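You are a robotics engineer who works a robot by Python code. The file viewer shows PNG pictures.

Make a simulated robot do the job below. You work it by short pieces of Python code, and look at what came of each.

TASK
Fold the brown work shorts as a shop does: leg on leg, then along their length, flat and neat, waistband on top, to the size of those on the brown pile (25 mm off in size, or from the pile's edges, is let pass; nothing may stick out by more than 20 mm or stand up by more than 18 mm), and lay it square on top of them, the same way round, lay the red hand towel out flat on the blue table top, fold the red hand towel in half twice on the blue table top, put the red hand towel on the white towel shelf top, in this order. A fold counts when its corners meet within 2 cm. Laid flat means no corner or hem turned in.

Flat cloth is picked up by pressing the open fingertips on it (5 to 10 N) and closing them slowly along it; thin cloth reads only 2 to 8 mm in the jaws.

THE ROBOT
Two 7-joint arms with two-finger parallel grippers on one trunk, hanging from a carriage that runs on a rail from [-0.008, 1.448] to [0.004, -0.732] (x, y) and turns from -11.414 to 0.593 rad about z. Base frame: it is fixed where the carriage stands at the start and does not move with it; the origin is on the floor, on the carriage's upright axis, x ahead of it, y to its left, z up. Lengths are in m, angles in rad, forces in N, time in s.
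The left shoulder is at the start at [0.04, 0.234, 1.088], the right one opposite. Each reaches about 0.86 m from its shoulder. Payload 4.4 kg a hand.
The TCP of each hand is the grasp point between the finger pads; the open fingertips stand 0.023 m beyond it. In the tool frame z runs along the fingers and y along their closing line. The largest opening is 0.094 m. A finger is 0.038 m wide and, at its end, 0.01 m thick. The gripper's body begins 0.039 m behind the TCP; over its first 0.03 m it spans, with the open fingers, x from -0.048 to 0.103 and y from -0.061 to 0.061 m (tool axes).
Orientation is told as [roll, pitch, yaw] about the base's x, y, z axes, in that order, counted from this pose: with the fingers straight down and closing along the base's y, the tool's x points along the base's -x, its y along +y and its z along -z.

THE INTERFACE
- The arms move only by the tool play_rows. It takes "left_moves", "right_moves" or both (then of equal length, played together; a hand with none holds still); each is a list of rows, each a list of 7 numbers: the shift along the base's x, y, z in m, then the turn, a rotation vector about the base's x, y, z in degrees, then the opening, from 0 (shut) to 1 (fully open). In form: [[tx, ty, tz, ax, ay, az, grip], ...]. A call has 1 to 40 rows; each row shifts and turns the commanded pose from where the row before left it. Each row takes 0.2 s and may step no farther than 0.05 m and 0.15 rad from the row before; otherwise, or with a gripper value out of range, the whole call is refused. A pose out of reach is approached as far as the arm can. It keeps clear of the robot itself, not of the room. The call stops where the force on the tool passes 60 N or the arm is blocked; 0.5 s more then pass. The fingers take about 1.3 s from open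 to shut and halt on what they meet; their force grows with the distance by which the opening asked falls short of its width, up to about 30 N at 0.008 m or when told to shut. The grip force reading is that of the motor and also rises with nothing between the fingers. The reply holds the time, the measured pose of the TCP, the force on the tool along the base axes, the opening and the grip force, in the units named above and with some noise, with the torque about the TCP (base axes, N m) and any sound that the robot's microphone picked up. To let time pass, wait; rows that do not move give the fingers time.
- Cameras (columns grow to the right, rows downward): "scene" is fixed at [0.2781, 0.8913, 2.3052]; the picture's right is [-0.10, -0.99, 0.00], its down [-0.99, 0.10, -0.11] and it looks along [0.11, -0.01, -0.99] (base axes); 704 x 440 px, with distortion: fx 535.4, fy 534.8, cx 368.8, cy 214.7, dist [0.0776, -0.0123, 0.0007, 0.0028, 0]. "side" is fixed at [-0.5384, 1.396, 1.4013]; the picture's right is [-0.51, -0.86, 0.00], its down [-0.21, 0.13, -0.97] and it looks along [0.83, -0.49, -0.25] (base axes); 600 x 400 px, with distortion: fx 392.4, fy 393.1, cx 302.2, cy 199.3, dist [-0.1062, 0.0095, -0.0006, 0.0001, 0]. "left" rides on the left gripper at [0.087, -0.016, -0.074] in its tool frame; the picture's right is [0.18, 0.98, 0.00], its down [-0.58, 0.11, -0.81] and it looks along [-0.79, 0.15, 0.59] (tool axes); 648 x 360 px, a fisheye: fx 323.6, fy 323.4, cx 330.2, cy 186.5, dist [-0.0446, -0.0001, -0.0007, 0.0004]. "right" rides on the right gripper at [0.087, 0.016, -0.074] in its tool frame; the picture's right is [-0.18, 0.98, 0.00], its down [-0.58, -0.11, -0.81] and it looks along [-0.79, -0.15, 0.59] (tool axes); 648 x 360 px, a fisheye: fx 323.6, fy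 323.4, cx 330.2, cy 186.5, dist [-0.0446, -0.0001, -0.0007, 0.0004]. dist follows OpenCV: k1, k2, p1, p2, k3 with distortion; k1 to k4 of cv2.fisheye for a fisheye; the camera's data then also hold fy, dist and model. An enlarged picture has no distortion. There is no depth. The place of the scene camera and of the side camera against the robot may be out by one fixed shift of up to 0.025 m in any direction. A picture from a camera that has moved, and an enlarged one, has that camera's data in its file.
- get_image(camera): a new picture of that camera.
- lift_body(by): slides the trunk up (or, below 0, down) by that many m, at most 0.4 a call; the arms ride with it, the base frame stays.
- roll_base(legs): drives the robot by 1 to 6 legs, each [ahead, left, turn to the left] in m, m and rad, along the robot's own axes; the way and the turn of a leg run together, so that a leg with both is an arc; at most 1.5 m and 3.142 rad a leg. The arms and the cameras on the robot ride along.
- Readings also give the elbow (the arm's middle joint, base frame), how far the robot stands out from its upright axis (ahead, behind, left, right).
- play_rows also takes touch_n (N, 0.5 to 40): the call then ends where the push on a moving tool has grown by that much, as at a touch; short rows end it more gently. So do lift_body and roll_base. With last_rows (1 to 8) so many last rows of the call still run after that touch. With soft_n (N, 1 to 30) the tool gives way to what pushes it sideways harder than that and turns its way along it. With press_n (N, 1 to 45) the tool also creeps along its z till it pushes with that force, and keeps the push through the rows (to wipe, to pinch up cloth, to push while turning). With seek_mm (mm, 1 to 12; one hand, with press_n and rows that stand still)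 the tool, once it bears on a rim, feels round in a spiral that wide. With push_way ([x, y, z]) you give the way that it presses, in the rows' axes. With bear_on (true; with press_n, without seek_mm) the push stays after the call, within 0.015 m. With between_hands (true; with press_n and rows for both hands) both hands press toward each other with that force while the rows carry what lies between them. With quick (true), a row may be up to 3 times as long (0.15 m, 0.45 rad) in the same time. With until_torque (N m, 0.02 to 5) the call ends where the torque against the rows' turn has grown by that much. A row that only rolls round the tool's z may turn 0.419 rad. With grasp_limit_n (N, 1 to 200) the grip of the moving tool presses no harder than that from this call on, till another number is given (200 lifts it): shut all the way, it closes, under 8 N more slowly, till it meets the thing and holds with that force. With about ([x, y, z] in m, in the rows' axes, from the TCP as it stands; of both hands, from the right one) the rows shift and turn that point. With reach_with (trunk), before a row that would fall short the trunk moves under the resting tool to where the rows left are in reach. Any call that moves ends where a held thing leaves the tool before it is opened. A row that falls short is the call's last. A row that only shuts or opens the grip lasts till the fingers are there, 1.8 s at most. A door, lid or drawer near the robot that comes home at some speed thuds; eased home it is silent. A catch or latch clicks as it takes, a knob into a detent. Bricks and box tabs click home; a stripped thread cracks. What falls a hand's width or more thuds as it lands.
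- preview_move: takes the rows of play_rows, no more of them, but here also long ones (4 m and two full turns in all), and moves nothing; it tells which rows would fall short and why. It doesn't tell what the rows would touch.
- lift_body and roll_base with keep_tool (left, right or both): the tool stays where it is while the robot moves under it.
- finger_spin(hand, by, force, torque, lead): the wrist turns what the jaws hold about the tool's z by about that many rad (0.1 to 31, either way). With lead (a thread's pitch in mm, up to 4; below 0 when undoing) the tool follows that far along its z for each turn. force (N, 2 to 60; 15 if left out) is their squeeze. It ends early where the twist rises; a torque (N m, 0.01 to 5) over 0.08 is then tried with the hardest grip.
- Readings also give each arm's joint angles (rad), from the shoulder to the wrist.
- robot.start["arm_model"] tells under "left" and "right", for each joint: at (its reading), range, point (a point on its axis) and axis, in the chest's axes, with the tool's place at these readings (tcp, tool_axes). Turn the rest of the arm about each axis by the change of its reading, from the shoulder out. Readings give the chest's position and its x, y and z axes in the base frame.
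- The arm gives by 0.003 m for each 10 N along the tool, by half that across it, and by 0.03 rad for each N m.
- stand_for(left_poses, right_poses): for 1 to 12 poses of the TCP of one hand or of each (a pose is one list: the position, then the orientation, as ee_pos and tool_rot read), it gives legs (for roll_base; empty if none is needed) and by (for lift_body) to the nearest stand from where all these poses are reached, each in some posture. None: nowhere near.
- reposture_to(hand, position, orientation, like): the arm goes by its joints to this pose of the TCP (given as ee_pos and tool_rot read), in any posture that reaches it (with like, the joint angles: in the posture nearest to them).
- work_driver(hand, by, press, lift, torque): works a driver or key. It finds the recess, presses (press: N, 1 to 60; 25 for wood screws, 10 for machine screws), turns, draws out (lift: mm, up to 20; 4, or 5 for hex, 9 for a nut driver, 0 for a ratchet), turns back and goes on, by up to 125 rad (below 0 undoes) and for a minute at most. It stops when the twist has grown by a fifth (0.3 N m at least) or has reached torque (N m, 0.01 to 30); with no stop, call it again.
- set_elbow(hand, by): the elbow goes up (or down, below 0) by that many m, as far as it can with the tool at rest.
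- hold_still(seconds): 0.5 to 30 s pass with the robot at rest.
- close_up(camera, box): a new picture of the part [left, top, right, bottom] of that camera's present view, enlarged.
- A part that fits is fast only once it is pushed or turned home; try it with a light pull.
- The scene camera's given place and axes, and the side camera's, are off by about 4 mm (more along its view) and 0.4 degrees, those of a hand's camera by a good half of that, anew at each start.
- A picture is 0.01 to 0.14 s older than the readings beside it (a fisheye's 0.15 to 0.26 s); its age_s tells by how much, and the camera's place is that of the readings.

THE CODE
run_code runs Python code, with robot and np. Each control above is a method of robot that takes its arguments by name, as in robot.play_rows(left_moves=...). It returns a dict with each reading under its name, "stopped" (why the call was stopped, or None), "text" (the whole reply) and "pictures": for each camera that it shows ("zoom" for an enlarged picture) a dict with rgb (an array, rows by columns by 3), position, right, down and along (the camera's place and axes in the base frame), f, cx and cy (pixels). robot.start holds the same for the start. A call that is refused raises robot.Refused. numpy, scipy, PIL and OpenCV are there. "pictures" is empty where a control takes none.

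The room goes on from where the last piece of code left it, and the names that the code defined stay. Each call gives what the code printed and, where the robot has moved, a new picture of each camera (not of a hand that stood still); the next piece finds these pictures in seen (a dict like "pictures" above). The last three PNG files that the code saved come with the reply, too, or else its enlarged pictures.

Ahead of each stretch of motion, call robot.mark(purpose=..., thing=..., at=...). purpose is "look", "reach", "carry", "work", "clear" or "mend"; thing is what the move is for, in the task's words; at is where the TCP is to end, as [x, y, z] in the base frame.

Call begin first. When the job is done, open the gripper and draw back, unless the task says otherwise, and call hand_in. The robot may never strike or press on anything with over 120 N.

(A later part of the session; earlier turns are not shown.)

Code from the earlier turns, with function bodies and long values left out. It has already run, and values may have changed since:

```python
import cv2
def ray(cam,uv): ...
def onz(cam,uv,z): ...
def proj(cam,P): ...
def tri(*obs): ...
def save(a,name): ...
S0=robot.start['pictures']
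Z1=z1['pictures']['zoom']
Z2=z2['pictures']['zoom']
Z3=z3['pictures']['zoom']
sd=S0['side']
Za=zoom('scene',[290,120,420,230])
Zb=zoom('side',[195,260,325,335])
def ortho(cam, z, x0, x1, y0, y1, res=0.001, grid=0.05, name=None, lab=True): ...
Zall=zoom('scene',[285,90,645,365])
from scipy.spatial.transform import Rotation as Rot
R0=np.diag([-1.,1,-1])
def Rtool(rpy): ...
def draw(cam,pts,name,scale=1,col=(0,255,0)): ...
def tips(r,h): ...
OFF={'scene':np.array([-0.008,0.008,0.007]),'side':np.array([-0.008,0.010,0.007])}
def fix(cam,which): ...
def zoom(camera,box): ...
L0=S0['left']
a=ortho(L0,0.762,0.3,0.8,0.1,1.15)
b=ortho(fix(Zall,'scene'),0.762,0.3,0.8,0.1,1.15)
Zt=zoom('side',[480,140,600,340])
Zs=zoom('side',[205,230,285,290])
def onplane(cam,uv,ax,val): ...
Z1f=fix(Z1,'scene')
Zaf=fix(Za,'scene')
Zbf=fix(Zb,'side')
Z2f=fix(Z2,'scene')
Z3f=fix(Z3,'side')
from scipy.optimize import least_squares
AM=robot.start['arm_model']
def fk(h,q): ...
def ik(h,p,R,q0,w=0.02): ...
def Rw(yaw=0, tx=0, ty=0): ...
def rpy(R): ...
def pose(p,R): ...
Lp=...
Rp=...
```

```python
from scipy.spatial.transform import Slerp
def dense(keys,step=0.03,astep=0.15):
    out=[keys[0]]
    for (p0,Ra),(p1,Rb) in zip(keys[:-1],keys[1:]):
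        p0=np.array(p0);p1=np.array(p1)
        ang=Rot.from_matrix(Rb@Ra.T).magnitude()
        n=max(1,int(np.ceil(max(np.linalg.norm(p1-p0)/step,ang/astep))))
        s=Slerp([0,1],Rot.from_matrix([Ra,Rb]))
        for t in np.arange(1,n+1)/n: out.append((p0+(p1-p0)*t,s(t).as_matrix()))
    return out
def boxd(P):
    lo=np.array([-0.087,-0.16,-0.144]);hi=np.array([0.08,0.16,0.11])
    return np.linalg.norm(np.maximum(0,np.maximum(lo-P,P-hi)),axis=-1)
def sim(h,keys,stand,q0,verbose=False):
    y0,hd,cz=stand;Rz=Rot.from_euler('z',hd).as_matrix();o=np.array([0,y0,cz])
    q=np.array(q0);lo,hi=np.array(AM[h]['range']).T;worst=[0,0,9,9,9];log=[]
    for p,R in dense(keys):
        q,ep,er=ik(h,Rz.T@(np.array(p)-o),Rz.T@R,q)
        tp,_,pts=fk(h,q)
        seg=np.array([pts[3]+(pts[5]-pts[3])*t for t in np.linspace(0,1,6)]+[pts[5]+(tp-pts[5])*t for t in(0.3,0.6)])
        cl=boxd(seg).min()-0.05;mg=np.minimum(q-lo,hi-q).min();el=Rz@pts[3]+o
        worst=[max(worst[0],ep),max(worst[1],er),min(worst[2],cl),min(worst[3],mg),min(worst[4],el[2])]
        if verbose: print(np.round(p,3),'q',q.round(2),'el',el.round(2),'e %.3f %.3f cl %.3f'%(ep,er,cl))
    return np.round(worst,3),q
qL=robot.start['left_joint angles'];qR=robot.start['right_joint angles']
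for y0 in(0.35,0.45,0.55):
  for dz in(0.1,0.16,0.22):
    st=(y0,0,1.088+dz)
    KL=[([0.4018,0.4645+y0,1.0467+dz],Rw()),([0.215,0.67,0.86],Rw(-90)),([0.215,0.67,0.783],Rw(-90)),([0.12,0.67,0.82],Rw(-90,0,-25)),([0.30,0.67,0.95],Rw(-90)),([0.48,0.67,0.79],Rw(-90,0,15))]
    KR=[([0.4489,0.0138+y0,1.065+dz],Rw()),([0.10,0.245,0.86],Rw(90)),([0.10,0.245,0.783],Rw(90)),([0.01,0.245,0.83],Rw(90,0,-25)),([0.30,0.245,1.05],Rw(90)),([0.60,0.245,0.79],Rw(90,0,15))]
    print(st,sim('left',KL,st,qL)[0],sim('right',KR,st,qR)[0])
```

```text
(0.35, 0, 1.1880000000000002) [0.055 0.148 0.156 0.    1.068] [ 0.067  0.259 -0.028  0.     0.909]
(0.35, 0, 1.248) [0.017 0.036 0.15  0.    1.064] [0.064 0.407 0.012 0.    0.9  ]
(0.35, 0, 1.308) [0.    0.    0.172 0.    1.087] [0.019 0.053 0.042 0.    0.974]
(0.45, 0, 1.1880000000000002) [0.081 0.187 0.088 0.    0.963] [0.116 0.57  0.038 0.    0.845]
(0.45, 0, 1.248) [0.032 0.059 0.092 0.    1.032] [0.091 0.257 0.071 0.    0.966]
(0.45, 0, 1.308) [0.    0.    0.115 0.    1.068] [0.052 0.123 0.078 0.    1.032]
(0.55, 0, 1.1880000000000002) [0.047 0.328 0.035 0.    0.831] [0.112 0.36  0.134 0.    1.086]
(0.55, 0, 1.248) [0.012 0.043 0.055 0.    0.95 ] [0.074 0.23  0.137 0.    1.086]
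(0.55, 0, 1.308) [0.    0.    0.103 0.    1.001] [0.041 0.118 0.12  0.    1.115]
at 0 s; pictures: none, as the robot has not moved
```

```python
for y0 in(0.35,0.40,0.45):
  for dz in(0.22,0.26,0.30):
   for tl in (0,-15):
    st=(y0,0,1.088+dz)
    KL=[([0.4018,0.4645+y0,1.0467+dz],Rw()),([0.215,0.67,0.86],Rw(-90)),([0.215,0.67,0.783],Rw(-90)),([0.12,0.67,0.82],Rw(-90,0,tl)),([0.30,0.67,0.95],Rw(-90)),([0.48,0.67,0.79],Rw(-90,0,10))]
    KR=[([0.4489,0.0138+y0,1.065+dz],Rw()),([0.10,0.245,0.86],Rw(90)),([0.10,0.245,0.783],Rw(90)),([0.01,0.245,0.82],Rw(90,0,tl)),([0.30,0.245,1.05],Rw(90)),([0.60,0.245,0.79],Rw(90,0,0))]
    print(st,tl,sim('left',KL,st,qL)[0],sim('right',KR,st,qR)[0])
st=(0.4,0,1.33);dz=0.242;y0=0.4
KR=[([0.4489,0.0138+y0,1.065+dz],Rw()),([0.10,0.245,0.86],Rw(90)),([0.10,0.245,0.783],Rw(90)),([0.01,0.245,0.82],Rw(90,0,0)),([0.30,0.245,1.05],Rw(90)),([0.60,0.245,0.79],Rw(90,0,0))]
sim('right',KR,st,qR,True)
```

```text
(0.35, 0, 1.308) 0 [0.    0.    0.184 0.    1.092] [0.007 0.022 0.052 0.    1.001]
(0.35, 0, 1.308) -15 [0.    0.    0.175 0.    1.09 ] [0.014 0.039 0.046 0.    0.984]
(0.35, 0, 1.348) 0 [0.    0.    0.209 0.    1.117] [0.    0.    0.076 0.001 1.037]
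(0.35, 0, 1.348) -15 [0.    0.    0.2   0.    1.114] [0.    0.    0.07  0.001 1.021]
(0.35, 0, 1.3880000000000001) 0 [0.    0.    0.234 0.    1.14 ] [0.013 0.041 0.093 0.001 1.071]
(0.35, 0, 1.3880000000000001) -15 [0.    0.    0.227 0.    1.138] [0.013 0.041 0.093 0.001 1.056]
(0.4, 0, 1.308) 0 [0.    0.    0.153 0.    1.082] [0.022 0.067 0.065 0.    1.021]
(0.4, 0, 1.308) -15 [0.    0.    0.142 0.    1.08 ] [0.031 0.083 0.065 0.    1.003]
(0.4, 0, 1.348) 0 [0.    0.    0.182 0.    1.107] [0.    0.    0.075 0.    1.056]
(0.4, 0, 1.348) -15 [0.    0.    0.171 0.    1.105] [0.006 0.015 0.072 0.    1.039]
(0.4, 0, 1.3880000000000001) 0 [0.    0.    0.21  0.    1.133] [0.008 0.025 0.093 0.001 1.089]
(0.4, 0, 1.3880000000000001) -15 [0.    0.    0.202 0.    1.13 ] [0.008 0.025 0.093 0.001 1.074]
(0.45, 0, 1.308) 0 [0.    0.    0.131 0.    1.071] [0.032 0.092 0.078 0.    1.056]
(0.45, 0, 1.308) -15 [0.    0.    0.119 0.    1.069] [0.042 0.109 0.078 0.    1.041]
(0.45, 0, 1.348) 0 [0.    0.    0.162 0.    1.097] [0.01  0.031 0.079 0.    1.087]
(0.45, 0, 1.348) -15 [0.    0.    0.151 0.    1.096] [0.015 0.034 0.079 0.    1.072]
(0.45, 0, 1.3880000000000001) 0 [0.    0.    0.189 0.    1.122] [0.005 0.017 0.093 0.001 1.115]
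(0.45, 0, 1.3880000000000001) -15 [0.    0.    0.183 0.    1.122] [0.005 0.017 0.093 0.001 1.102]
[0.449 0.414 1.307] q [ 1.54  0.2  -1.13  1.75  1.62 -2.01  1.55] el [0.41 0.12 1.33] e 0.000 0.000 cl 0.296
[0.431 0.405 1.285] q [ 1.49  0.23 -1.14  1.85  1.61 -1.99  1.53] el [0.41 0.11 1.31] e 0.000 0.000 cl 0.289
[0.414 0.397 1.262] q [ 1.45  0.26 -1.16  1.94  1.59 -1.97  1.5 ] el [0.41 0.1  1.3 ] e 0.000 0.000 cl 0.281
[0.397 0.388 1.24 ] q [ 1.4   0.29 -1.17  2.02  1.57 -1.95  1.46] el [0.4  0.08 1.28] e 0.000 0.000 cl 0.267
[0.379 0.38  1.218] q [ 1.36  0.32 -1.2   2.1   1.55 -1.93  1.42] el [0.4  0.07 1.26] e 0.000 0.000 cl 0.249
[0.362 0.372 1.195] q [ 1.32  0.35 -1.23  2.18  1.51 -1.91  1.38] el [0.39 0.06 1.25] e 0.000 0.000 cl 0.232
[0.344 0.363 1.173] q [ 1.28  0.38 -1.26  2.24  1.47 -1.89  1.33] el [0.39 0.05 1.23] e 0.000 0.000 cl 0.214
[0.327 0.355 1.151] q [ 1.23  0.41 -1.3   2.31  1.42 -1.87  1.29] el [0.38 0.05 1.22] e 0.000 0.000 cl 0.197
[0.309 0.346 1.128] q [ 1.19  0.43 -1.35  2.36  1.36 -1.85  1.23] el [0.37 0.04 1.21] e 0.000 0.000 cl 0.179
[0.292 0.338 1.106] q [ 1.15  0.46 -1.4   2.41  1.3  -1.83  1.18] el [0.36 0.03 1.19] e 0.000 0.000 cl 0.162
[0.274 0.329 1.084] q [ 1.11  0.49 -1.46  2.45  1.22 -1.81  1.12] el [0.35 0.02 1.18] e 0.000 0.000 cl 0.144
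[0.257 0.321 1.061] q [ 1.07  0.51 -1.53  2.49  1.14 -1.78  1.06] el [0.34 0.01 1.17] e 0.000 0.000 cl 0.127
[0.24  0.313 1.039] q [ 1.03  0.54 -1.61  2.51  1.04 -1.76  0.99] el [0.33 0.   1.16] e 0.000 0.001 cl 0.110
[0.222 0.304 1.016] q [ 1.    0.55 -1.69  2.51  0.96 -1.72  0.92] el [ 0.32 -0.    1.15] e 0.004 0.012 cl 0.096
[0.205 0.296 0.994] q [ 0.97  0.57 -1.77  2.51  0.86 -1.69  0.85] el [ 0.31 -0.01  1.14] e 0.005 0.016 cl 0.084
[0.187 0.287 0.972] q [ 0.93  0.59 -1.86  2.51  0.76 -1.65  0.79] el [ 0.3  -0.02  1.13] e 0.004 0.013 cl 0.074
[0.17  0.279 0.949] q [ 0.9   0.61 -1.94  2.51  0.64 -1.62  0.73] el [ 0.29 -0.03  1.12] e 0.001 0.003 cl 0.068
[0.152 0.27  0.927] q [ 0.87  0.63 -2.02  2.49  0.54 -1.58  0.67] el [ 0.27 -0.03  1.11] e 0.000 0.000 cl 0.071
[0.135 0.262 0.905] q [ 0.84  0.64 -2.1   2.46  0.45 -1.54  0.61] el [ 0.26 -0.04  1.11] e 0.000 0.000 cl 0.081
[0.117 0.253 0.882] q [ 0.81  0.64 -2.17  2.42  0.37 -1.49  0.56] el [ 0.26 -0.04  1.1 ] e 0.000 0.000 cl 0.096
[0.1   0.245 0.86 ] q [ 0.78  0.64 -2.24  2.37  0.29 -1.45  0.51] el [ 0.25 -0.04  1.09] e 0.000 0.000 cl 0.115
[0.1   0.245 0.834] q [ 0.75  0.63 -2.24  2.29  0.28 -1.39  0.5 ] el [ 0.24 -0.04  1.09] e 0.000 0.000 cl 0.136
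[0.1   0.245 0.809] q [ 0.73  0.61 -2.25  2.21  0.26 -1.33  0.49] el [ 0.24 -0.03  1.08] e 0.000 0.000 cl 0.156
[0.1   0.245 0.783] q [ 0.71  0.6  -2.25  2.13  0.25 -1.27  0.49] el [ 0.23 -0.02  1.07] e 0.000 0.000 cl 0.176
[0.078 0.245 0.792] q [ 0.67  0.6  -2.27  2.17  0.2  -1.32  0.52] el [ 0.22 -0.03  1.06] e 0.000 0.000 cl 0.167
[0.055 0.245 0.802] q [ 0.63  0.6  -2.28  2.2   0.15 -1.38  0.55] el [ 0.21 -0.02  1.06] e 0.000 0.000 cl 0.160
[0.032 0.245 0.811] q [ 0.59  0.59 -2.3   2.23  0.11 -1.43  0.58] el [ 0.2  -0.02  1.05] e 0.000 0.000 cl 0.154
[0.01  0.245 0.82 ] q [ 0.55  0.58 -2.32  2.26  0.06 -1.49  0.6 ] el [ 0.19 -0.02  1.04] e 0.000 0.000 cl 0.148
[0.032 0.245 0.838] q [ 0.6   0.6  -2.3   2.32  0.11 -1.5   0.58] el [ 0.21 -0.03  1.05] e 0.000 0.000 cl 0.132
[0.055 0.245 0.855] q [ 0.66  0.62 -2.27  2.38  0.17 -1.51  0.55] el [ 0.22 -0.03  1.07] e 0.000 0.000 cl 0.117
[0.077 0.245 0.873] q [ 0.72  0.64 -2.24  2.42  0.24 -1.52  0.53] el [ 0.23 -0.04  1.08] e 0.000 0.000 cl 0.101
[0.099 0.245 0.891] q [ 0.79  0.66 -2.21  2.47  0.32 -1.53  0.51] el [ 0.25 -0.04  1.1 ] e 0.000 0.000 cl 0.085
[0.122 0.245 0.908] q [ 0.85  0.67 -2.17  2.5   0.4  -1.53  0.48] el [ 0.26 -0.05  1.11] e 0.000 0.000 cl 0.073
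[0.144 0.245 0.926] q [ 0.91  0.69 -2.12  2.51  0.5  -1.52  0.45] el [ 0.27 -0.05  1.13] e 0.004 0.008 cl 0.071
[0.166 0.245 0.944] q [ 0.97  0.7  -2.06  2.51  0.62 -1.51  0.4 ] el [ 0.28 -0.05  1.15] e 0.009 0.020 cl 0.078
[0.188 0.245 0.962] q [ 1.03  0.72 -2.    2.51  0.73 -1.5   0.35] el [ 0.29 -0.06  1.16] e 0.010 0.028 cl 0.088
[0.211 0.245 0.979] q [ 1.09  0.74 -1.94  2.51  0.83 -1.49  0.31] el [ 0.3  -0.06  1.18] e 0.010 0.029 cl 0.100
[0.233 0.245 0.997] q [ 1.15  0.75 -1.89  2.51  0.92 -1.49  0.27] el [ 0.3  -0.07  1.2 ] e 0.007 0.022 cl 0.114
[0.255 0.245 1.015] q [ 1.21  0.77 -1.84  2.51  1.   -1.49  0.23] el [ 0.31 -0.07  1.22] e 0.003 0.009 cl 0.129
[0.278 0.245 1.032] q [ 1.26  0.78 -1.8   2.5   1.08 -1.49  0.19] el [ 0.31 -0.08  1.24] e 0.000 0.000 cl 0.148
[0.3   0.245 1.05 ] q [ 1.32  0.79 -1.76  2.46  1.17 -1.48  0.13] el [ 0.31 -0.08  1.25] e 0.000 0.000 cl 0.170
[0.321 0.245 1.031] q [ 1.3   0.79 -1.77  2.38  1.15 -1.45  0.07] el [ 0.31 -0.08  1.25] e 0.000 0.000 cl 0.191
[0.343 0.245 1.013] q [ 1.28  0.77 -1.78  2.29  1.14 -1.41  0.  ] el [ 0.32 -0.07  1.24] e 0.000 0.000 cl 0.213
[0.364 0.245 0.994] q [ 1.26  0.76 -1.79  2.2   1.13 -1.37 -0.06] el [ 0.32 -0.07  1.23] e 0.000 0.000 cl 0.231
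[0.386 0.245 0.976] q [ 1.25  0.73 -1.79  2.1   1.13 -1.33 -0.12] el [ 0.32 -0.06  1.23] e 0.000 0.000 cl 0.250
[0.407 0.245 0.957] q [ 1.23  0.71 -1.8   2.01  1.13 -1.29 -0.18] el [ 0.32 -0.05  1.22] e 0.000 0.000 cl 0.267
[0.429 0.245 0.939] q [ 1.21  0.68 -1.8   1.91  1.14 -1.25 -0.24] el [ 0.33 -0.04  1.21] e 0.000 0.000 cl 0.280
[0.45  0.245 0.92 ] q [ 1.2   0.64 -1.8   1.8   1.15 -1.22 -0.3 ] el [ 0.33 -0.03  1.21] e 0.000 0.000 cl 0.292
[0.471 0.245 0.901] q [ 1.18  0.6  -1.8   1.69  1.17 -1.18 -0.37] el [ 0.34 -0.02  1.2 ] e 0.000 0.000 cl 0.300
[0.493 0.245 0.883] q [ 1.16  0.56 -1.79  1.57  1.19 -1.15 -0.44] el [ 0.34 -0.01  1.19] e 0.000 0.000 cl 0.303
[0.514 0.245 0.864] q [ 1.13  0.51 -1.79  1.44  1.21 -1.11 -0.52] el [0.35 0.01 1.18] e 0.000 0.000 cl 0.303
[0.536 0.245 0.846] q [ 1.11  0.45 -1.78  1.3   1.25 -1.08 -0.6 ] el [0.35 0.03 1.17] e 0.000 0.000 cl 0.294
[0.557 0.245 0.827] q [ 1.08  0.39 -1.76  1.14  1.28 -1.06 -0.7 ] el [0.35 0.05 1.16] e 0.000 0.000 cl 0.283
[0.579 0.245 0.809] q [ 1.05  0.31 -1.74  0.94  1.33 -1.03 -0.83] el [0.36 0.08 1.14] e 0.000 0.000 cl 0.271
[0.6   0.245 0.79 ] q [ 1.02  0.2  -1.7   0.69  1.38 -1.01 -0.99] el [0.36 0.12 1.13] e 0.000 0.000 cl 0.255
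at 0 s; pictures: none, as the robot has not moved
```

```python
from scipy.interpolate import PchipInterpolator
ST={'r':robot.start}
def show(r,keys=('ee_pos','tool_rot','contact_force','width','finger_force')):
    if 'left_ee_pos' in r: ST['r']=r
    print('t',r.get('clock'),'stopped',r['stopped'])
    for h in('left','right'):
        print(' ',h,*[r.get(h+'_'+k) for k in keys],'q',r.get(h+'_joint angles'),'el',r.get(h+'_elbow'))
    print('  base',r.get('robot x, y, heading'),'chest',r.get('chest position'))
    extra=[l for l in r['text'].split('\n') if not any(l.startswith(k) for k in('clock','left_','right_','trunk','robot x','stands','chest'))]
    if extra: print('  ',extra)
    return r
GR={'left':1.0,'right':1.0}
def cur(h):
    r=ST['r'];return np.array(r[h+'_ee_pos']),Rtool(r[h+'_tool_rot']),GR[h]
def path(h,keys,ts,n,ease=True,start=None):
    # keys: (p,R,opening in m or None); ts: key times in 0..1 (last is 1)
    p0,Ra,g0=start or cur(h)
    P=[p0];Rs=[Ra];G=[g0]
    for k in keys:
        P.append(np.array(k[0],float) if k[0] is not None else P[-1]);Rs.append(k[1] if k[1] is not None else Rs[-1])
        G.append(min(1,k[2]/0.094) if len(k)>2 and k[2] is not None else G[-1])
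    T=np.r_[0,ts];u=np.arange(n+1)/n
    if ease: u=0.55*u+0.45*(1-np.cos(np.pi*u))/2
    u=np.clip(u,0,1)
    pp=PchipInterpolator(T,np.array(P))(u);rr=Slerp(T,Rot.from_matrix(Rs))(u);gg=np.interp(u,T,G)
    return torows(pp,rr,gg)
def torows(pp,rr,gg):
    return [[float(v) for v in np.r_[pp[i]-pp[i-1],np.degrees((rr[i]*rr[i-1].inv()).as_rotvec()),np.clip(gg[i],0,1)]] for i in range(1,len(pp))]
def mx(rows): a=np.array(rows);return round(np.linalg.norm(a[:,:3],axis=1).max(),4),round(np.radians(np.linalg.norm(a[:,3:6],axis=1).max()),3)
def kw(L,R):
    d={}
    if L is not None:d['left_moves']=L
    if R is not None:d['right_moves']=R
    return d
def prev(L=None,R=None):
    print('max step',*[mx(x) for x in(L,R) if x is not None]);t=robot.preview_move(**kw(L,R))['text'];print(t);return t
def play(L=None,R=None,**o):
    r=robot.play_rows(**kw(L,R),**o)
    if L is not None:GR['left']=L[-1][6]
    if R is not None:GR['right']=R[-1][6]
    return show(r)
def still(h,n,g=None): return [[0,0,0,0,0,0,GR[h] if g is None else min(1,g/0.094)] for _ in range(n)]
robot.mark(purpose='reach',thing='brown work shorts',at=[0.22,0.672,0.81])
show(robot.roll_base(legs=[[0,0.36,0]]))
show(robot.lift_body(by=0.26,keep_tool='both'))
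L=path('left',[([0.24,0.68,0.90],Rw(-85),0.05),([0.222,0.672,0.825],Rw(-90),0.045)],[0.75,1],16)
R=path('right',[([0.14,0.255,0.88],Rw(85),0.05),([0.108,0.242,0.825],Rw(90),0.045)],[0.75,1],16)
prev(L,R)
```

```text
t 2.7 stopped None
  left [0.4002, 0.8229, 1.047] [0.0, 0.0, -0.002] [0.1, 0.9, -1.9] 0.094 0.0 q [1.122, 1.361, -0.691, 1.953, 1.655, -2.012, 0.569] el [0.136, 0.954, 1.067]
  right [0.4474, 0.3722, 1.0651] [-0.002, -0.002, -0.002] [-0.4, -0.3, 0.7] 0.094 0.1 q [1.534, 0.195, -1.124, 1.749, 1.614, -2.011, 1.557] el [0.411, 0.078, 1.088]
  base [-0.0017, 0.3602, 0.003] chest [-0.0016, 0.3583, 1.088]
t 7.1 stopped None
  left [0.3998, 0.8222, 1.0456] [0.0, 0.002, -0.002] [1.1, 0.9, -1.3] 0.094 0.0 q [0.688, 1.386, -0.986, 1.934, 1.33, -1.358, 0.527] el [0.112, 0.956, 1.284]
  right [0.447, 0.3718, 1.0644] [-0.003, 0.0, -0.002] [0.6, -1.4, 0.8] 0.094 0.0 q [1.161, 0.271, -1.421, 1.77, 1.189, -1.681, 1.45] el [0.379, 0.053, 1.203]
  base [-0.0017, 0.3605, 0.003] chest [-0.0018, 0.3579, 1.3465]
max step (np.float64(0.0272), np.float64(0.155)) (np.float64(0.04), np.float64(0.155))
every row is in reach
at 7 s; pictures: scene, right, left, side
```

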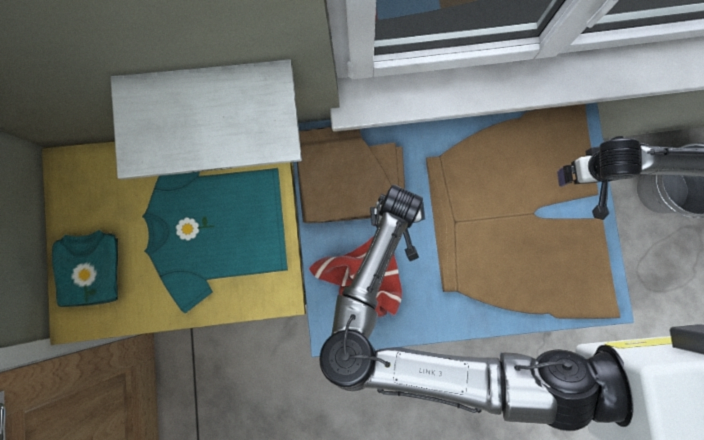

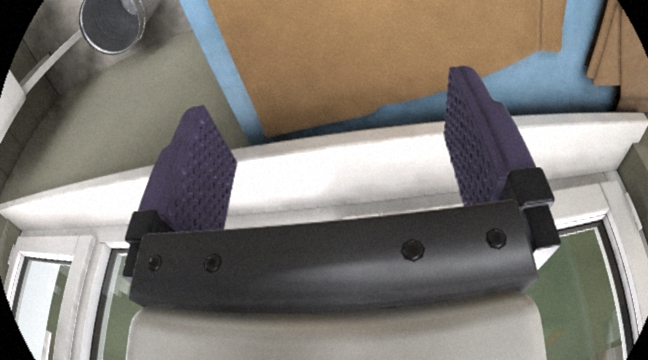

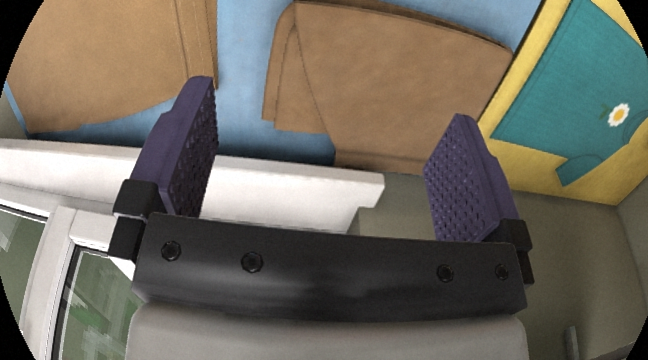

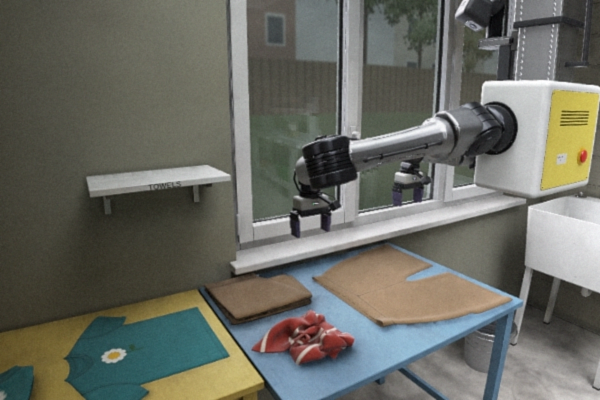

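```python
S1=dict(seen)
ZL=zoom('left',[240,0,540,200]);save(ZL['rgb'],'a.png')
Zsh0=zoom('scene',[410,95,650,335])
ortho(Zsh0,0.763,0.03,0.76,0.15,0.75,name='b.png')
a=ortho(ZL,0.785,0.38,0.78,0.7,1.12,res=0.0007);b=ortho(Z1f,0.785,0.38,0.78,0.7,1.12,res=0.0007)
save(np.hstack([a,b]),'c.png')
```

```text
at 7 s; pictures: a.png, b.png, c.png
```

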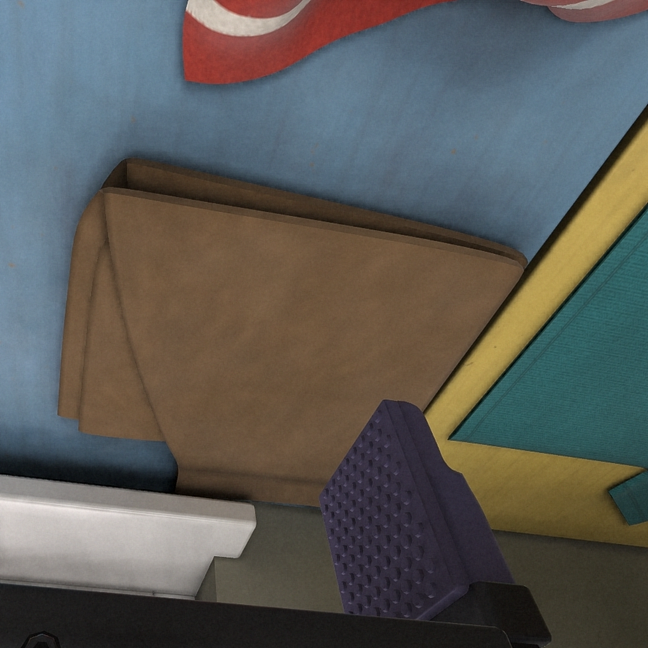

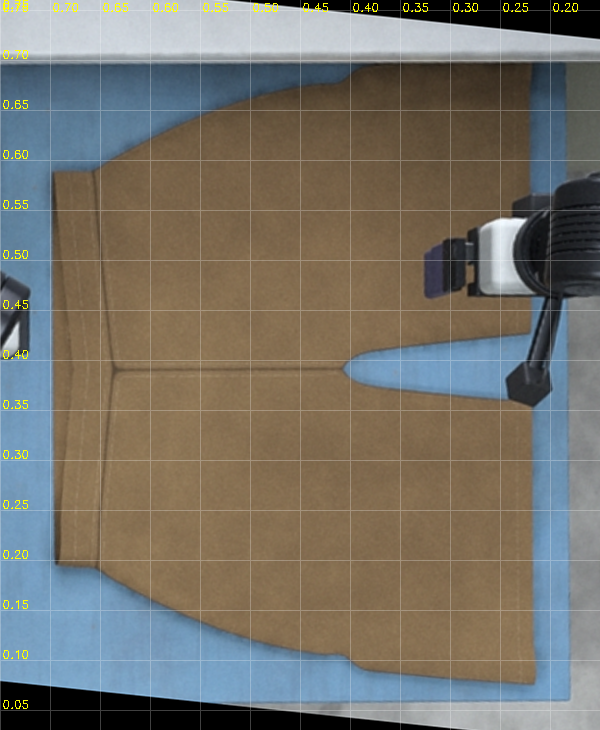

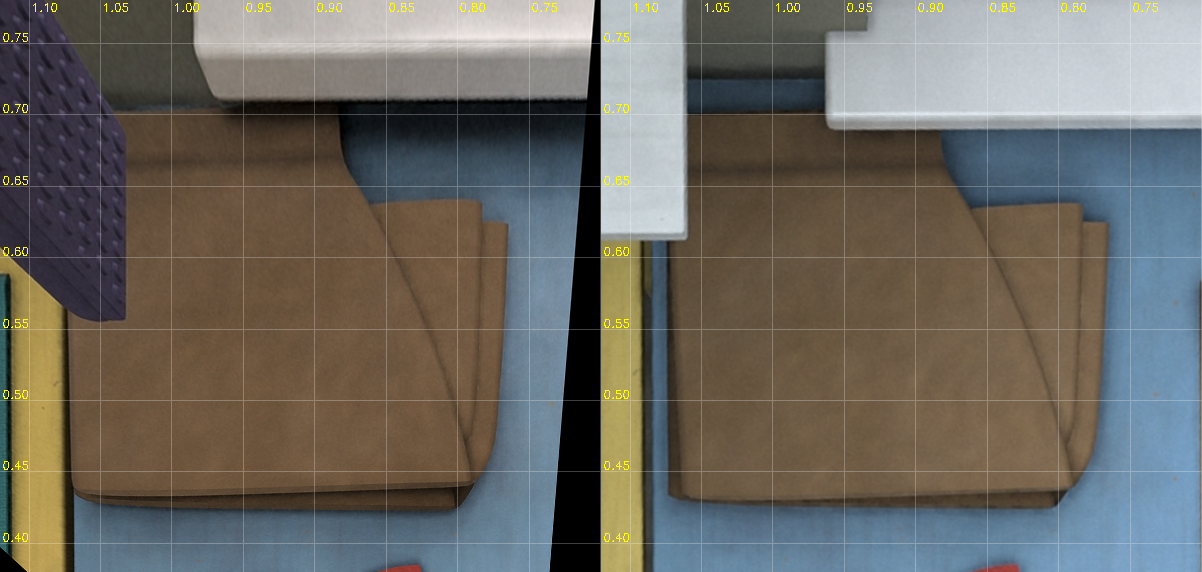

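```python
robot.mark(purpose='reach',thing='brown work shorts',at=[0.222,0.672,0.81])
L=path('left',[([0.24,0.68,0.89],Rw(-80),0.05),([0.221,0.671,0.812],Rw(-90),0.045)],[0.75,1],17)
R=path('right',[([0.14,0.255,0.88],Rw(80),0.05),([0.106,0.241,0.812],Rw(90),0.045)],[0.75,1],17)
print(mx(L),mx(R))
r=play(L,R)
ZLh=zoom('left',[180,0,500,220]);ZRh=zoom('right',[160,0,480,220])
```

```text
(np.float64(0.026), np.float64(0.137)) (np.float64(0.0373), np.float64(0.138))
t 11.1 stopped None
  left [0.2213, 0.6712, 0.8124] [-0.002, -0.002, -1.573] [0.2, -0.6, 0.6] 0.05 0.0 q [0.323, 1.101, -1.407, 2.033, 0.555, -1.037, -0.389] el [0.106, 0.912, 1.163]
  right [0.1063, 0.2406, 0.8125] [0.0, 0.002, 1.569] [-0.7, -1.8, 2.0] 0.045 0.1 q [0.723, 0.499, -2.218, 2.126, 0.325, -1.335, 0.513] el [0.249, -0.0339, 1.08]
  base [-0.0017, 0.3605, 0.003] chest [-0.0016, 0.3579, 1.3479]
   ["left joints allow a turn about the tool's z of: [3.142, -4.887]", "right joints allow a turn about the tool's z of: [4.363, -3.84]"]
at 11 s; pictures: scene, right, left, side, 023_zoom.png, 024_zoom.png
```

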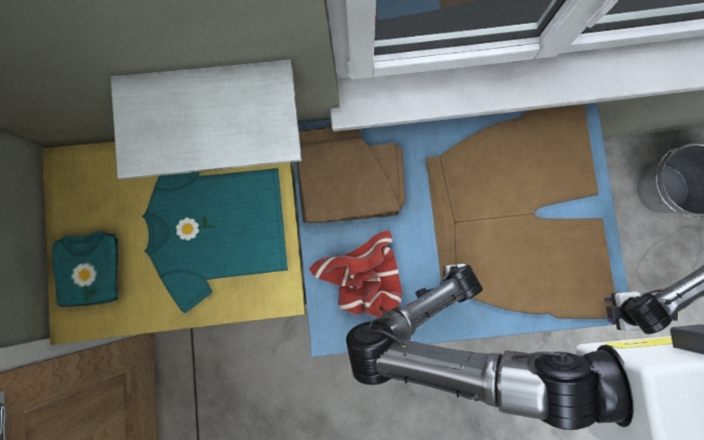

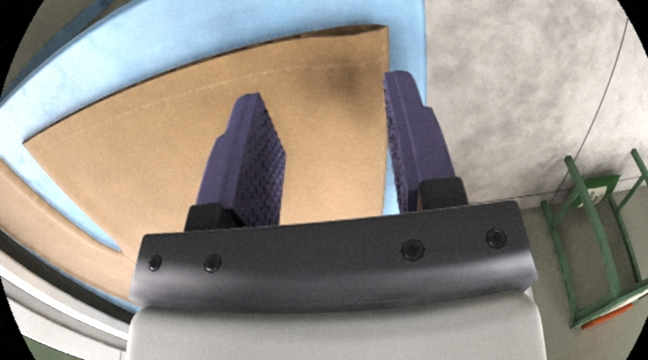

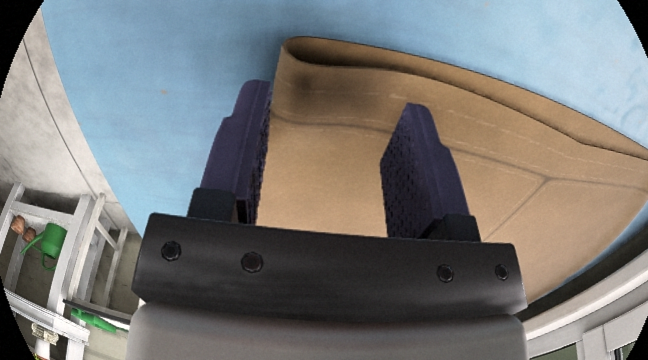

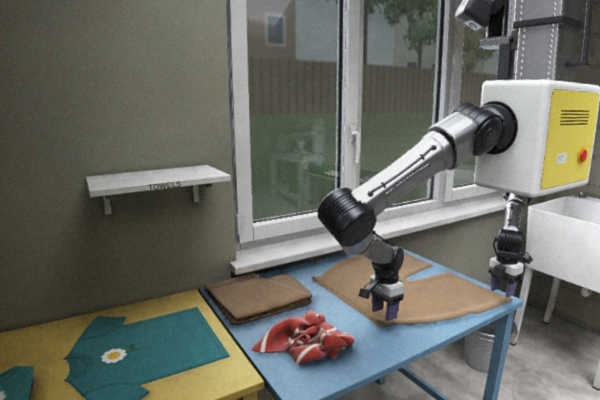

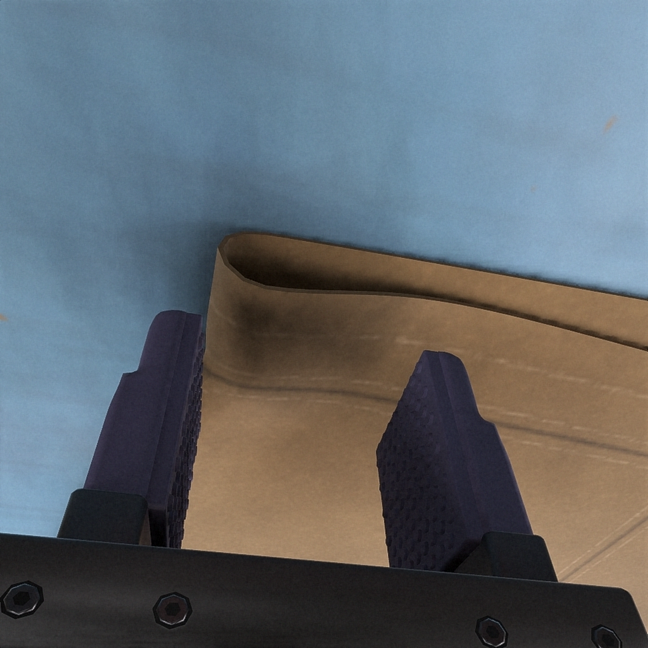

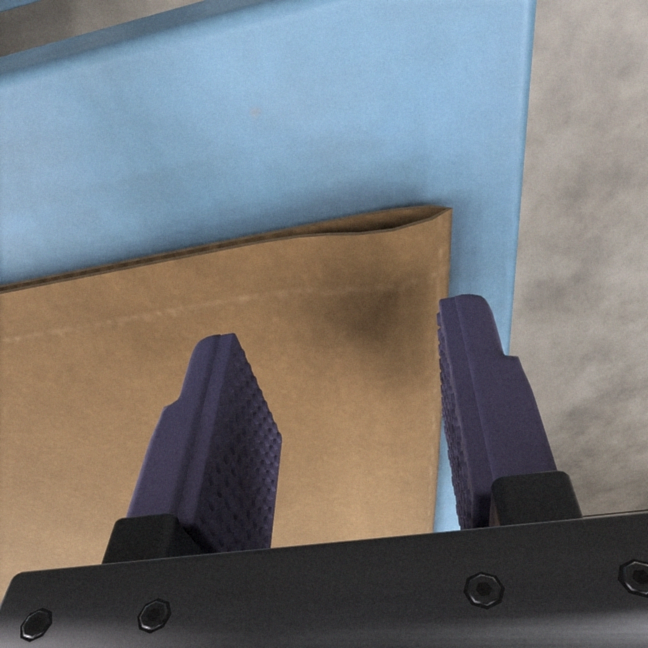

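```python
def foot(p,R,w,z):
    out=[]
    for s in(-1,1):
        c=[np.array(p)+R@[a,s*b,0.023] for a,b in((-.019,w/2),(.019,w/2),(.019,w/2+.01),(-.019,w/2+.01))]
        out.append([[x,y,z] for x,y,_ in c])
    return out
def drawpoly(cam,polys,name=None,col=(0,255,0)):
    im=np.ascontiguousarray(cam['rgb']).astype(np.uint8).copy()
    for P in polys: cv2.polylines(im,[np.round(proj(cam,P)).astype(np.int32)],True,col,1)
    if name: save(im,name)
    return im
a=drawpoly(ZLh,foot(*cur('left')[:2],0.045,0.763));b=drawpoly(ZRh,foot(*cur('right')[:2],0.045,0.763))
save(np.hstack([a,b]),'a.png')
print('waist corner',tri((ZLh,(216,255)),(Zsh0,proj(Zsh0,[0.194,0.695,0.763])[0])),onz(ZLh,(225,236),0.763),onz(ZLh,(218,250),0.772))
print('hem corner',onz(ZRh,(451,208),0.763),onz(ZRh,(451,208),0.768),'table edge',onz(ZRh,(527,130),0.76))
```

```text
waist corner (array([0.1967, 0.6977, 0.784 ]), [0.0017, 0.0017]) [0.1989 0.6909 0.763 ] [0.1979 0.6921 0.772 ]
hem corner [0.0763 0.2141 0.763 ] [0.0768 0.2117 0.768 ] table edge [0.0594 0.2022 0.76  ]
at 11 s; pictures: a.png
```

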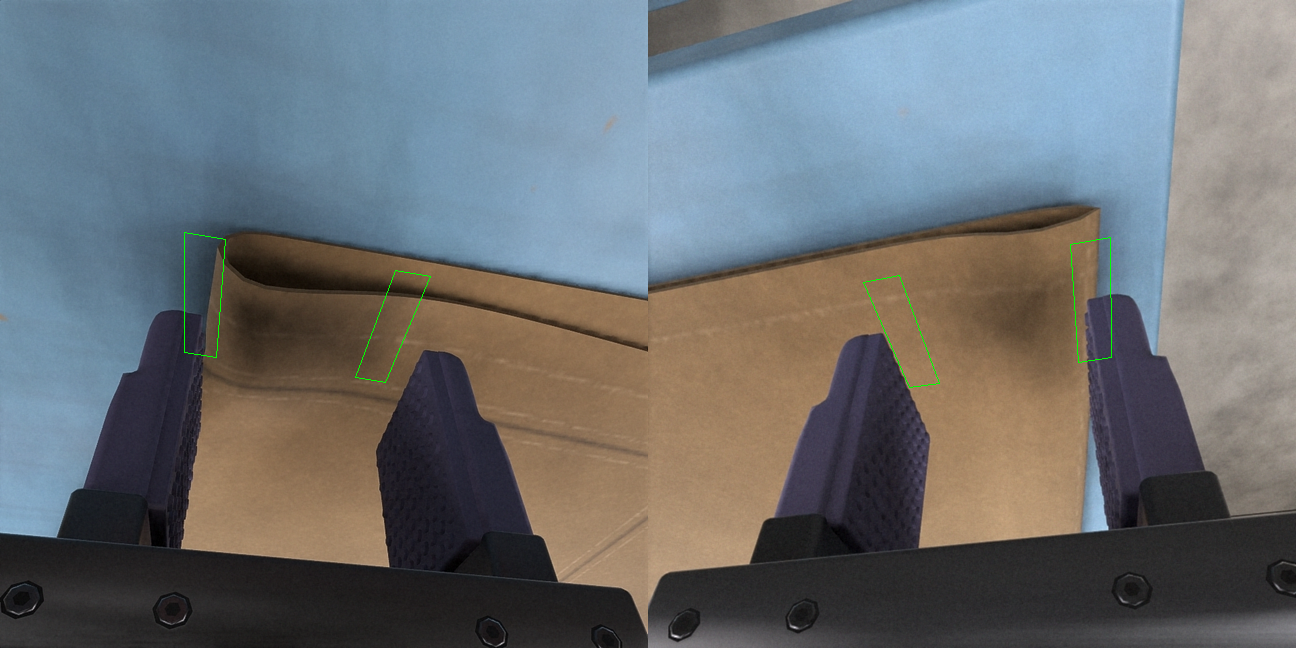

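```python
L=path('left',[([0.2195,0.670,0.793],Rw(-90),0.045)],[1],3)
R=path('right',[([0.105,0.239,0.793],Rw(90),0.045)],[1],3)
play(L,R)
robot.mark(purpose='work',thing='brown work shorts',at=[0.2195,0.670,0.785])
def closing(h,n0,n,w=None):
    g0=GR[h] if w is None else w/0.094
    return [[0,0,0,0,0,0,g0]]*n0+[[0,0,0,0,0,0,float(g0*(1-(i+1)/n))] for i in range(n)]
r=play(closing('left',6,9),closing('right',6,9),press_n=7)
ZLh=zoom('left',[180,0,500,220]);ZRh=zoom('right',[160,0,480,220])
```

```text
t 12.2 stopped None
  left [0.2198, 0.6698, 0.7937] [-0.002, -0.002, -1.573] [1.3, -2.4, 2.8] 0.045 0.0 q [0.309, 1.068, -1.412, 1.976, 0.539, -1.009, -0.394] el [0.106, 0.906, 1.152]
  right [0.1048, 0.2391, 0.793] [0.002, 0.002, 1.569] [-0.7, -2.1, 1.7] 0.045 0.1 q [0.677, 0.506, -2.194, 2.063, 0.305, -1.297, 0.478] el [0.237, -0.036, 1.072]
  base [-0.0017, 0.3605, 0.003] chest [-0.0017, 0.3578, 1.3482]
   ["left joints allow a turn about the tool's z of: [3.316, -4.887]", "right joints allow a turn about the tool's z of: [4.363, -3.84]"]
t 21.3 stopped None
  left [0.2201, 0.6693, 0.7871] [0.005, -0.003, -1.566] [0.7, -4.1, 7.4] 0.0083 29.8 q [0.298, 1.056, -1.41, 1.957, 0.524, -0.993, -0.384] el [0.105, 0.903, 1.148]
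  right [0.1049, 0.2397, 0.7857] [0.004, -0.007, 1.571] [-0.2, -0.9, 6.8] 0.005 3.0 q [0.667, 0.506, -2.192, 2.039, 0.3, -1.271, 0.469] el [0.234, -0.036, 1.07]
  base [-0.0017, 0.3605, 0.003] chest [-0.0014, 0.3579, 1.3482]
   ["left joints allow a turn about the tool's z of: [3.316, -4.887]", "right joints allow a turn about the tool's z of: [4.363, -3.84]"]
at 21 s; pictures: scene, right, left, side, 028_zoom.png, 029_zoom.png
```

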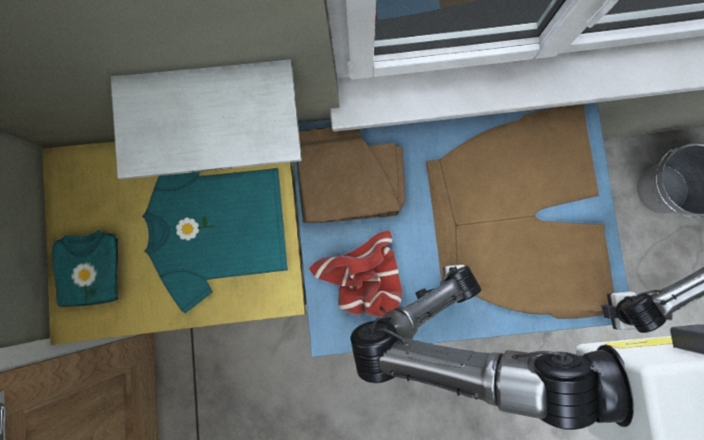

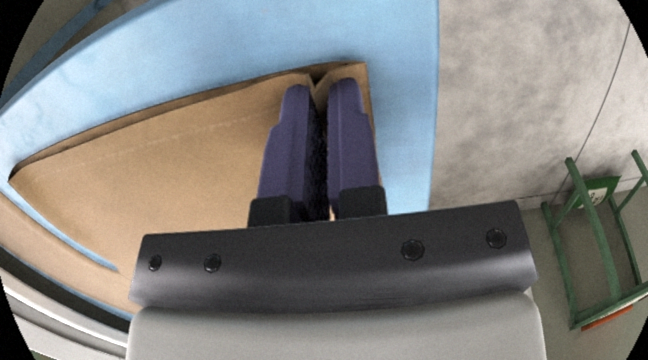

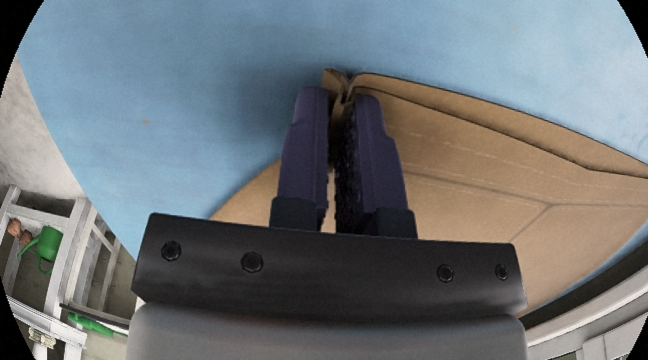

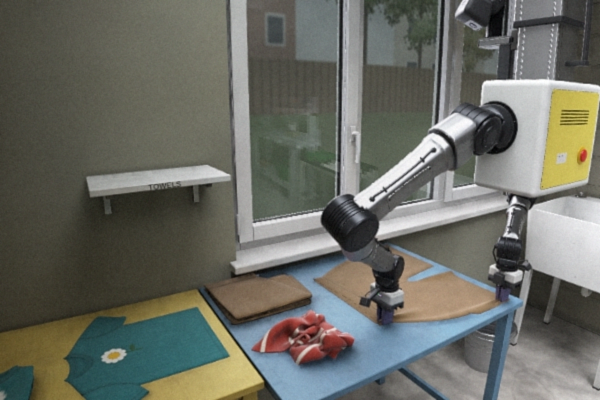

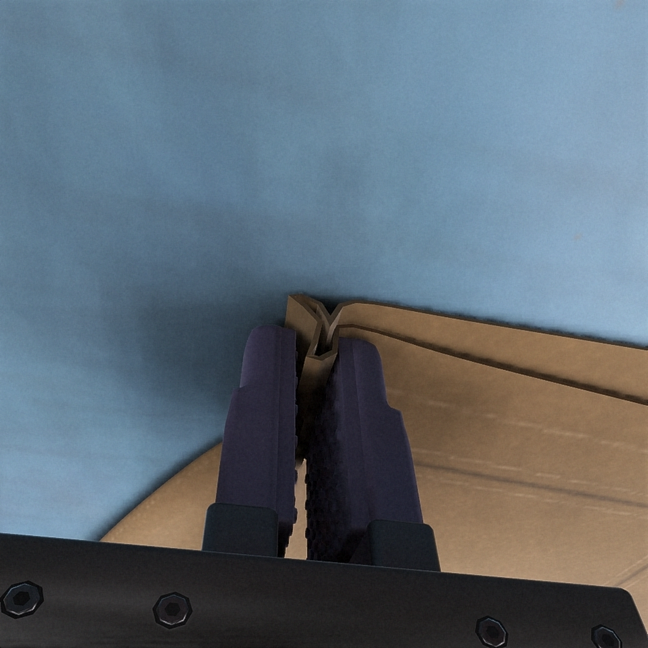

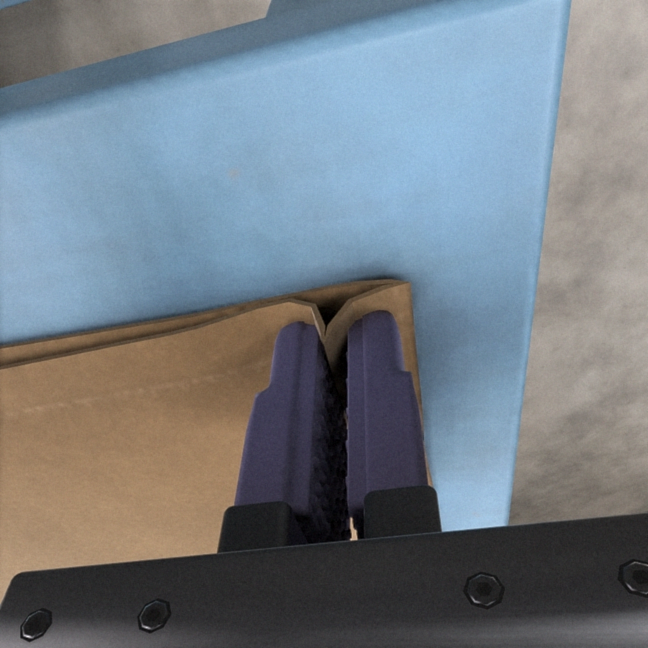

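```python
g=robot.get_image(camera='right');print(g['text'])
Z=zoom('scene',[410,95,650,335]);ortho(Z,0.763,0.03,0.76,0.15,0.75,name='a.png')
Z=zoom('side',[300,235,530,345]);save(Z['rgb'],'b.png')
Z=zoom('right',[0,20,420,300]);save(Z['rgb'],'c.png')
```

```text
taken
at 21 s; pictures: a.png, b.png, c.png
```

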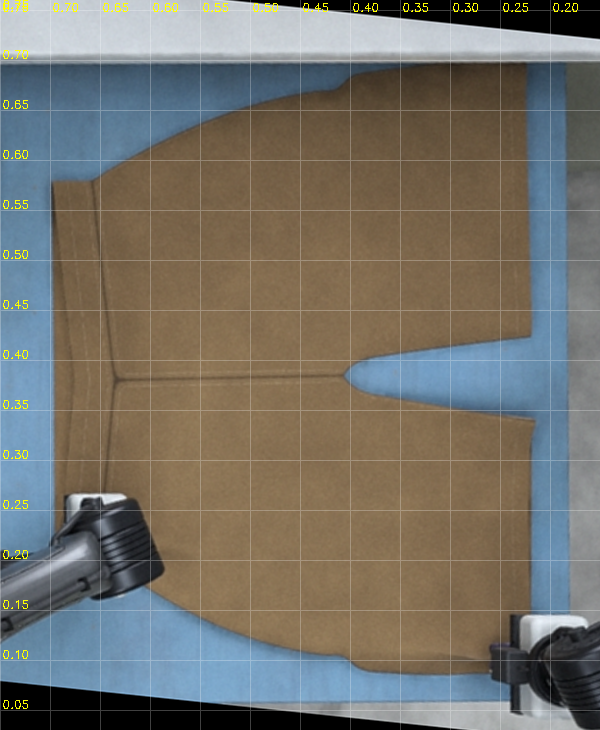

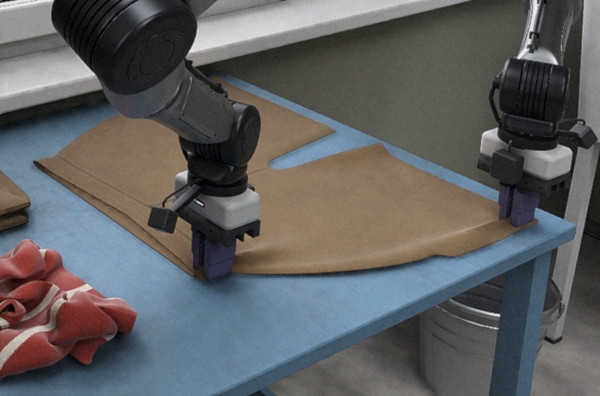

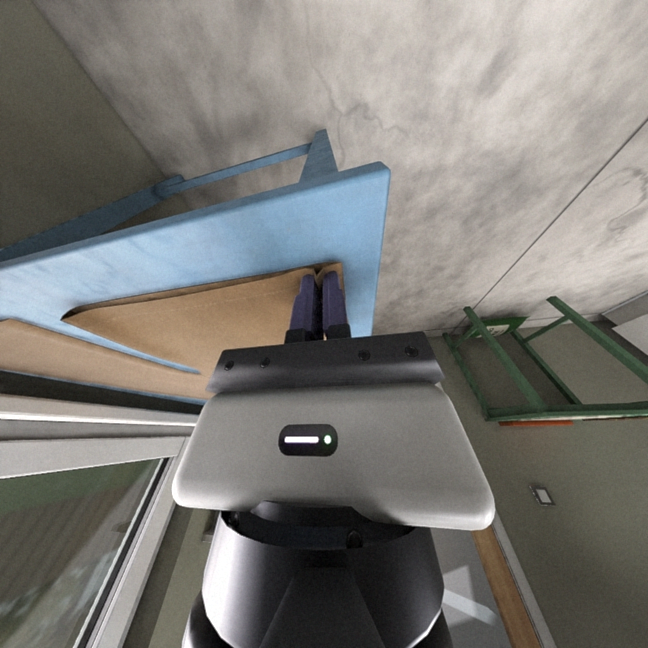

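```python
robot.mark(purpose='work',thing='brown work shorts',at=[0.14,0.67,0.825])
L=path('left',[([0.212,0.669,0.805],Rw(-90)),([0.14,0.669,0.825],Rw(-90))],[0.3,1],12)
R=path('right',[([0.098,0.24,0.805],Rw(90)),([0.018,0.24,0.825],Rw(90))],[0.3,1],12)
prev(L,R)
r=play(L,R)
Z=zoom('scene',[410,95,650,335]);ortho(Z,0.763,0.03,0.76,0.15,0.75,name='a.png')
Zs_=zoom('side',[300,235,530,345]);save(Zs_['rgb'],'b.png')
```

```text
max step (np.float64(0.0115), np.float64(0.002)) (np.float64(0.0129), np.float64(0.002))
every row is in reach
t 24.2 stopped None
  left [0.1397, 0.6695, 0.8238] [-0.002, -0.002, -1.574] [0.5, -3.4, 1.0] 0.0056 21.7 q [0.162, 1.173, -1.44, 2.171, 0.335, -1.033, -0.232] el [0.07, 0.926, 1.178]
  right [0.0183, 0.2398, 0.8228] [-0.005, 0.002, 1.571] [0.2, 0.3, 0.7] 0.0025 30.0 q [0.482, 0.513, -2.204, 2.178, 0.113, -1.501, 0.538] el [0.179, -0.038, 1.04]
  base [-0.0017, 0.3605, 0.003] chest [-0.0014, 0.3579, 1.3482]
   ["left joints allow a turn about the tool's z of: [3.316, -4.887]", "right joints allow a turn about the tool's z of: [4.363, -3.84]"]
at 24 s; pictures: scene, right, left, side, a.png, b.png
```

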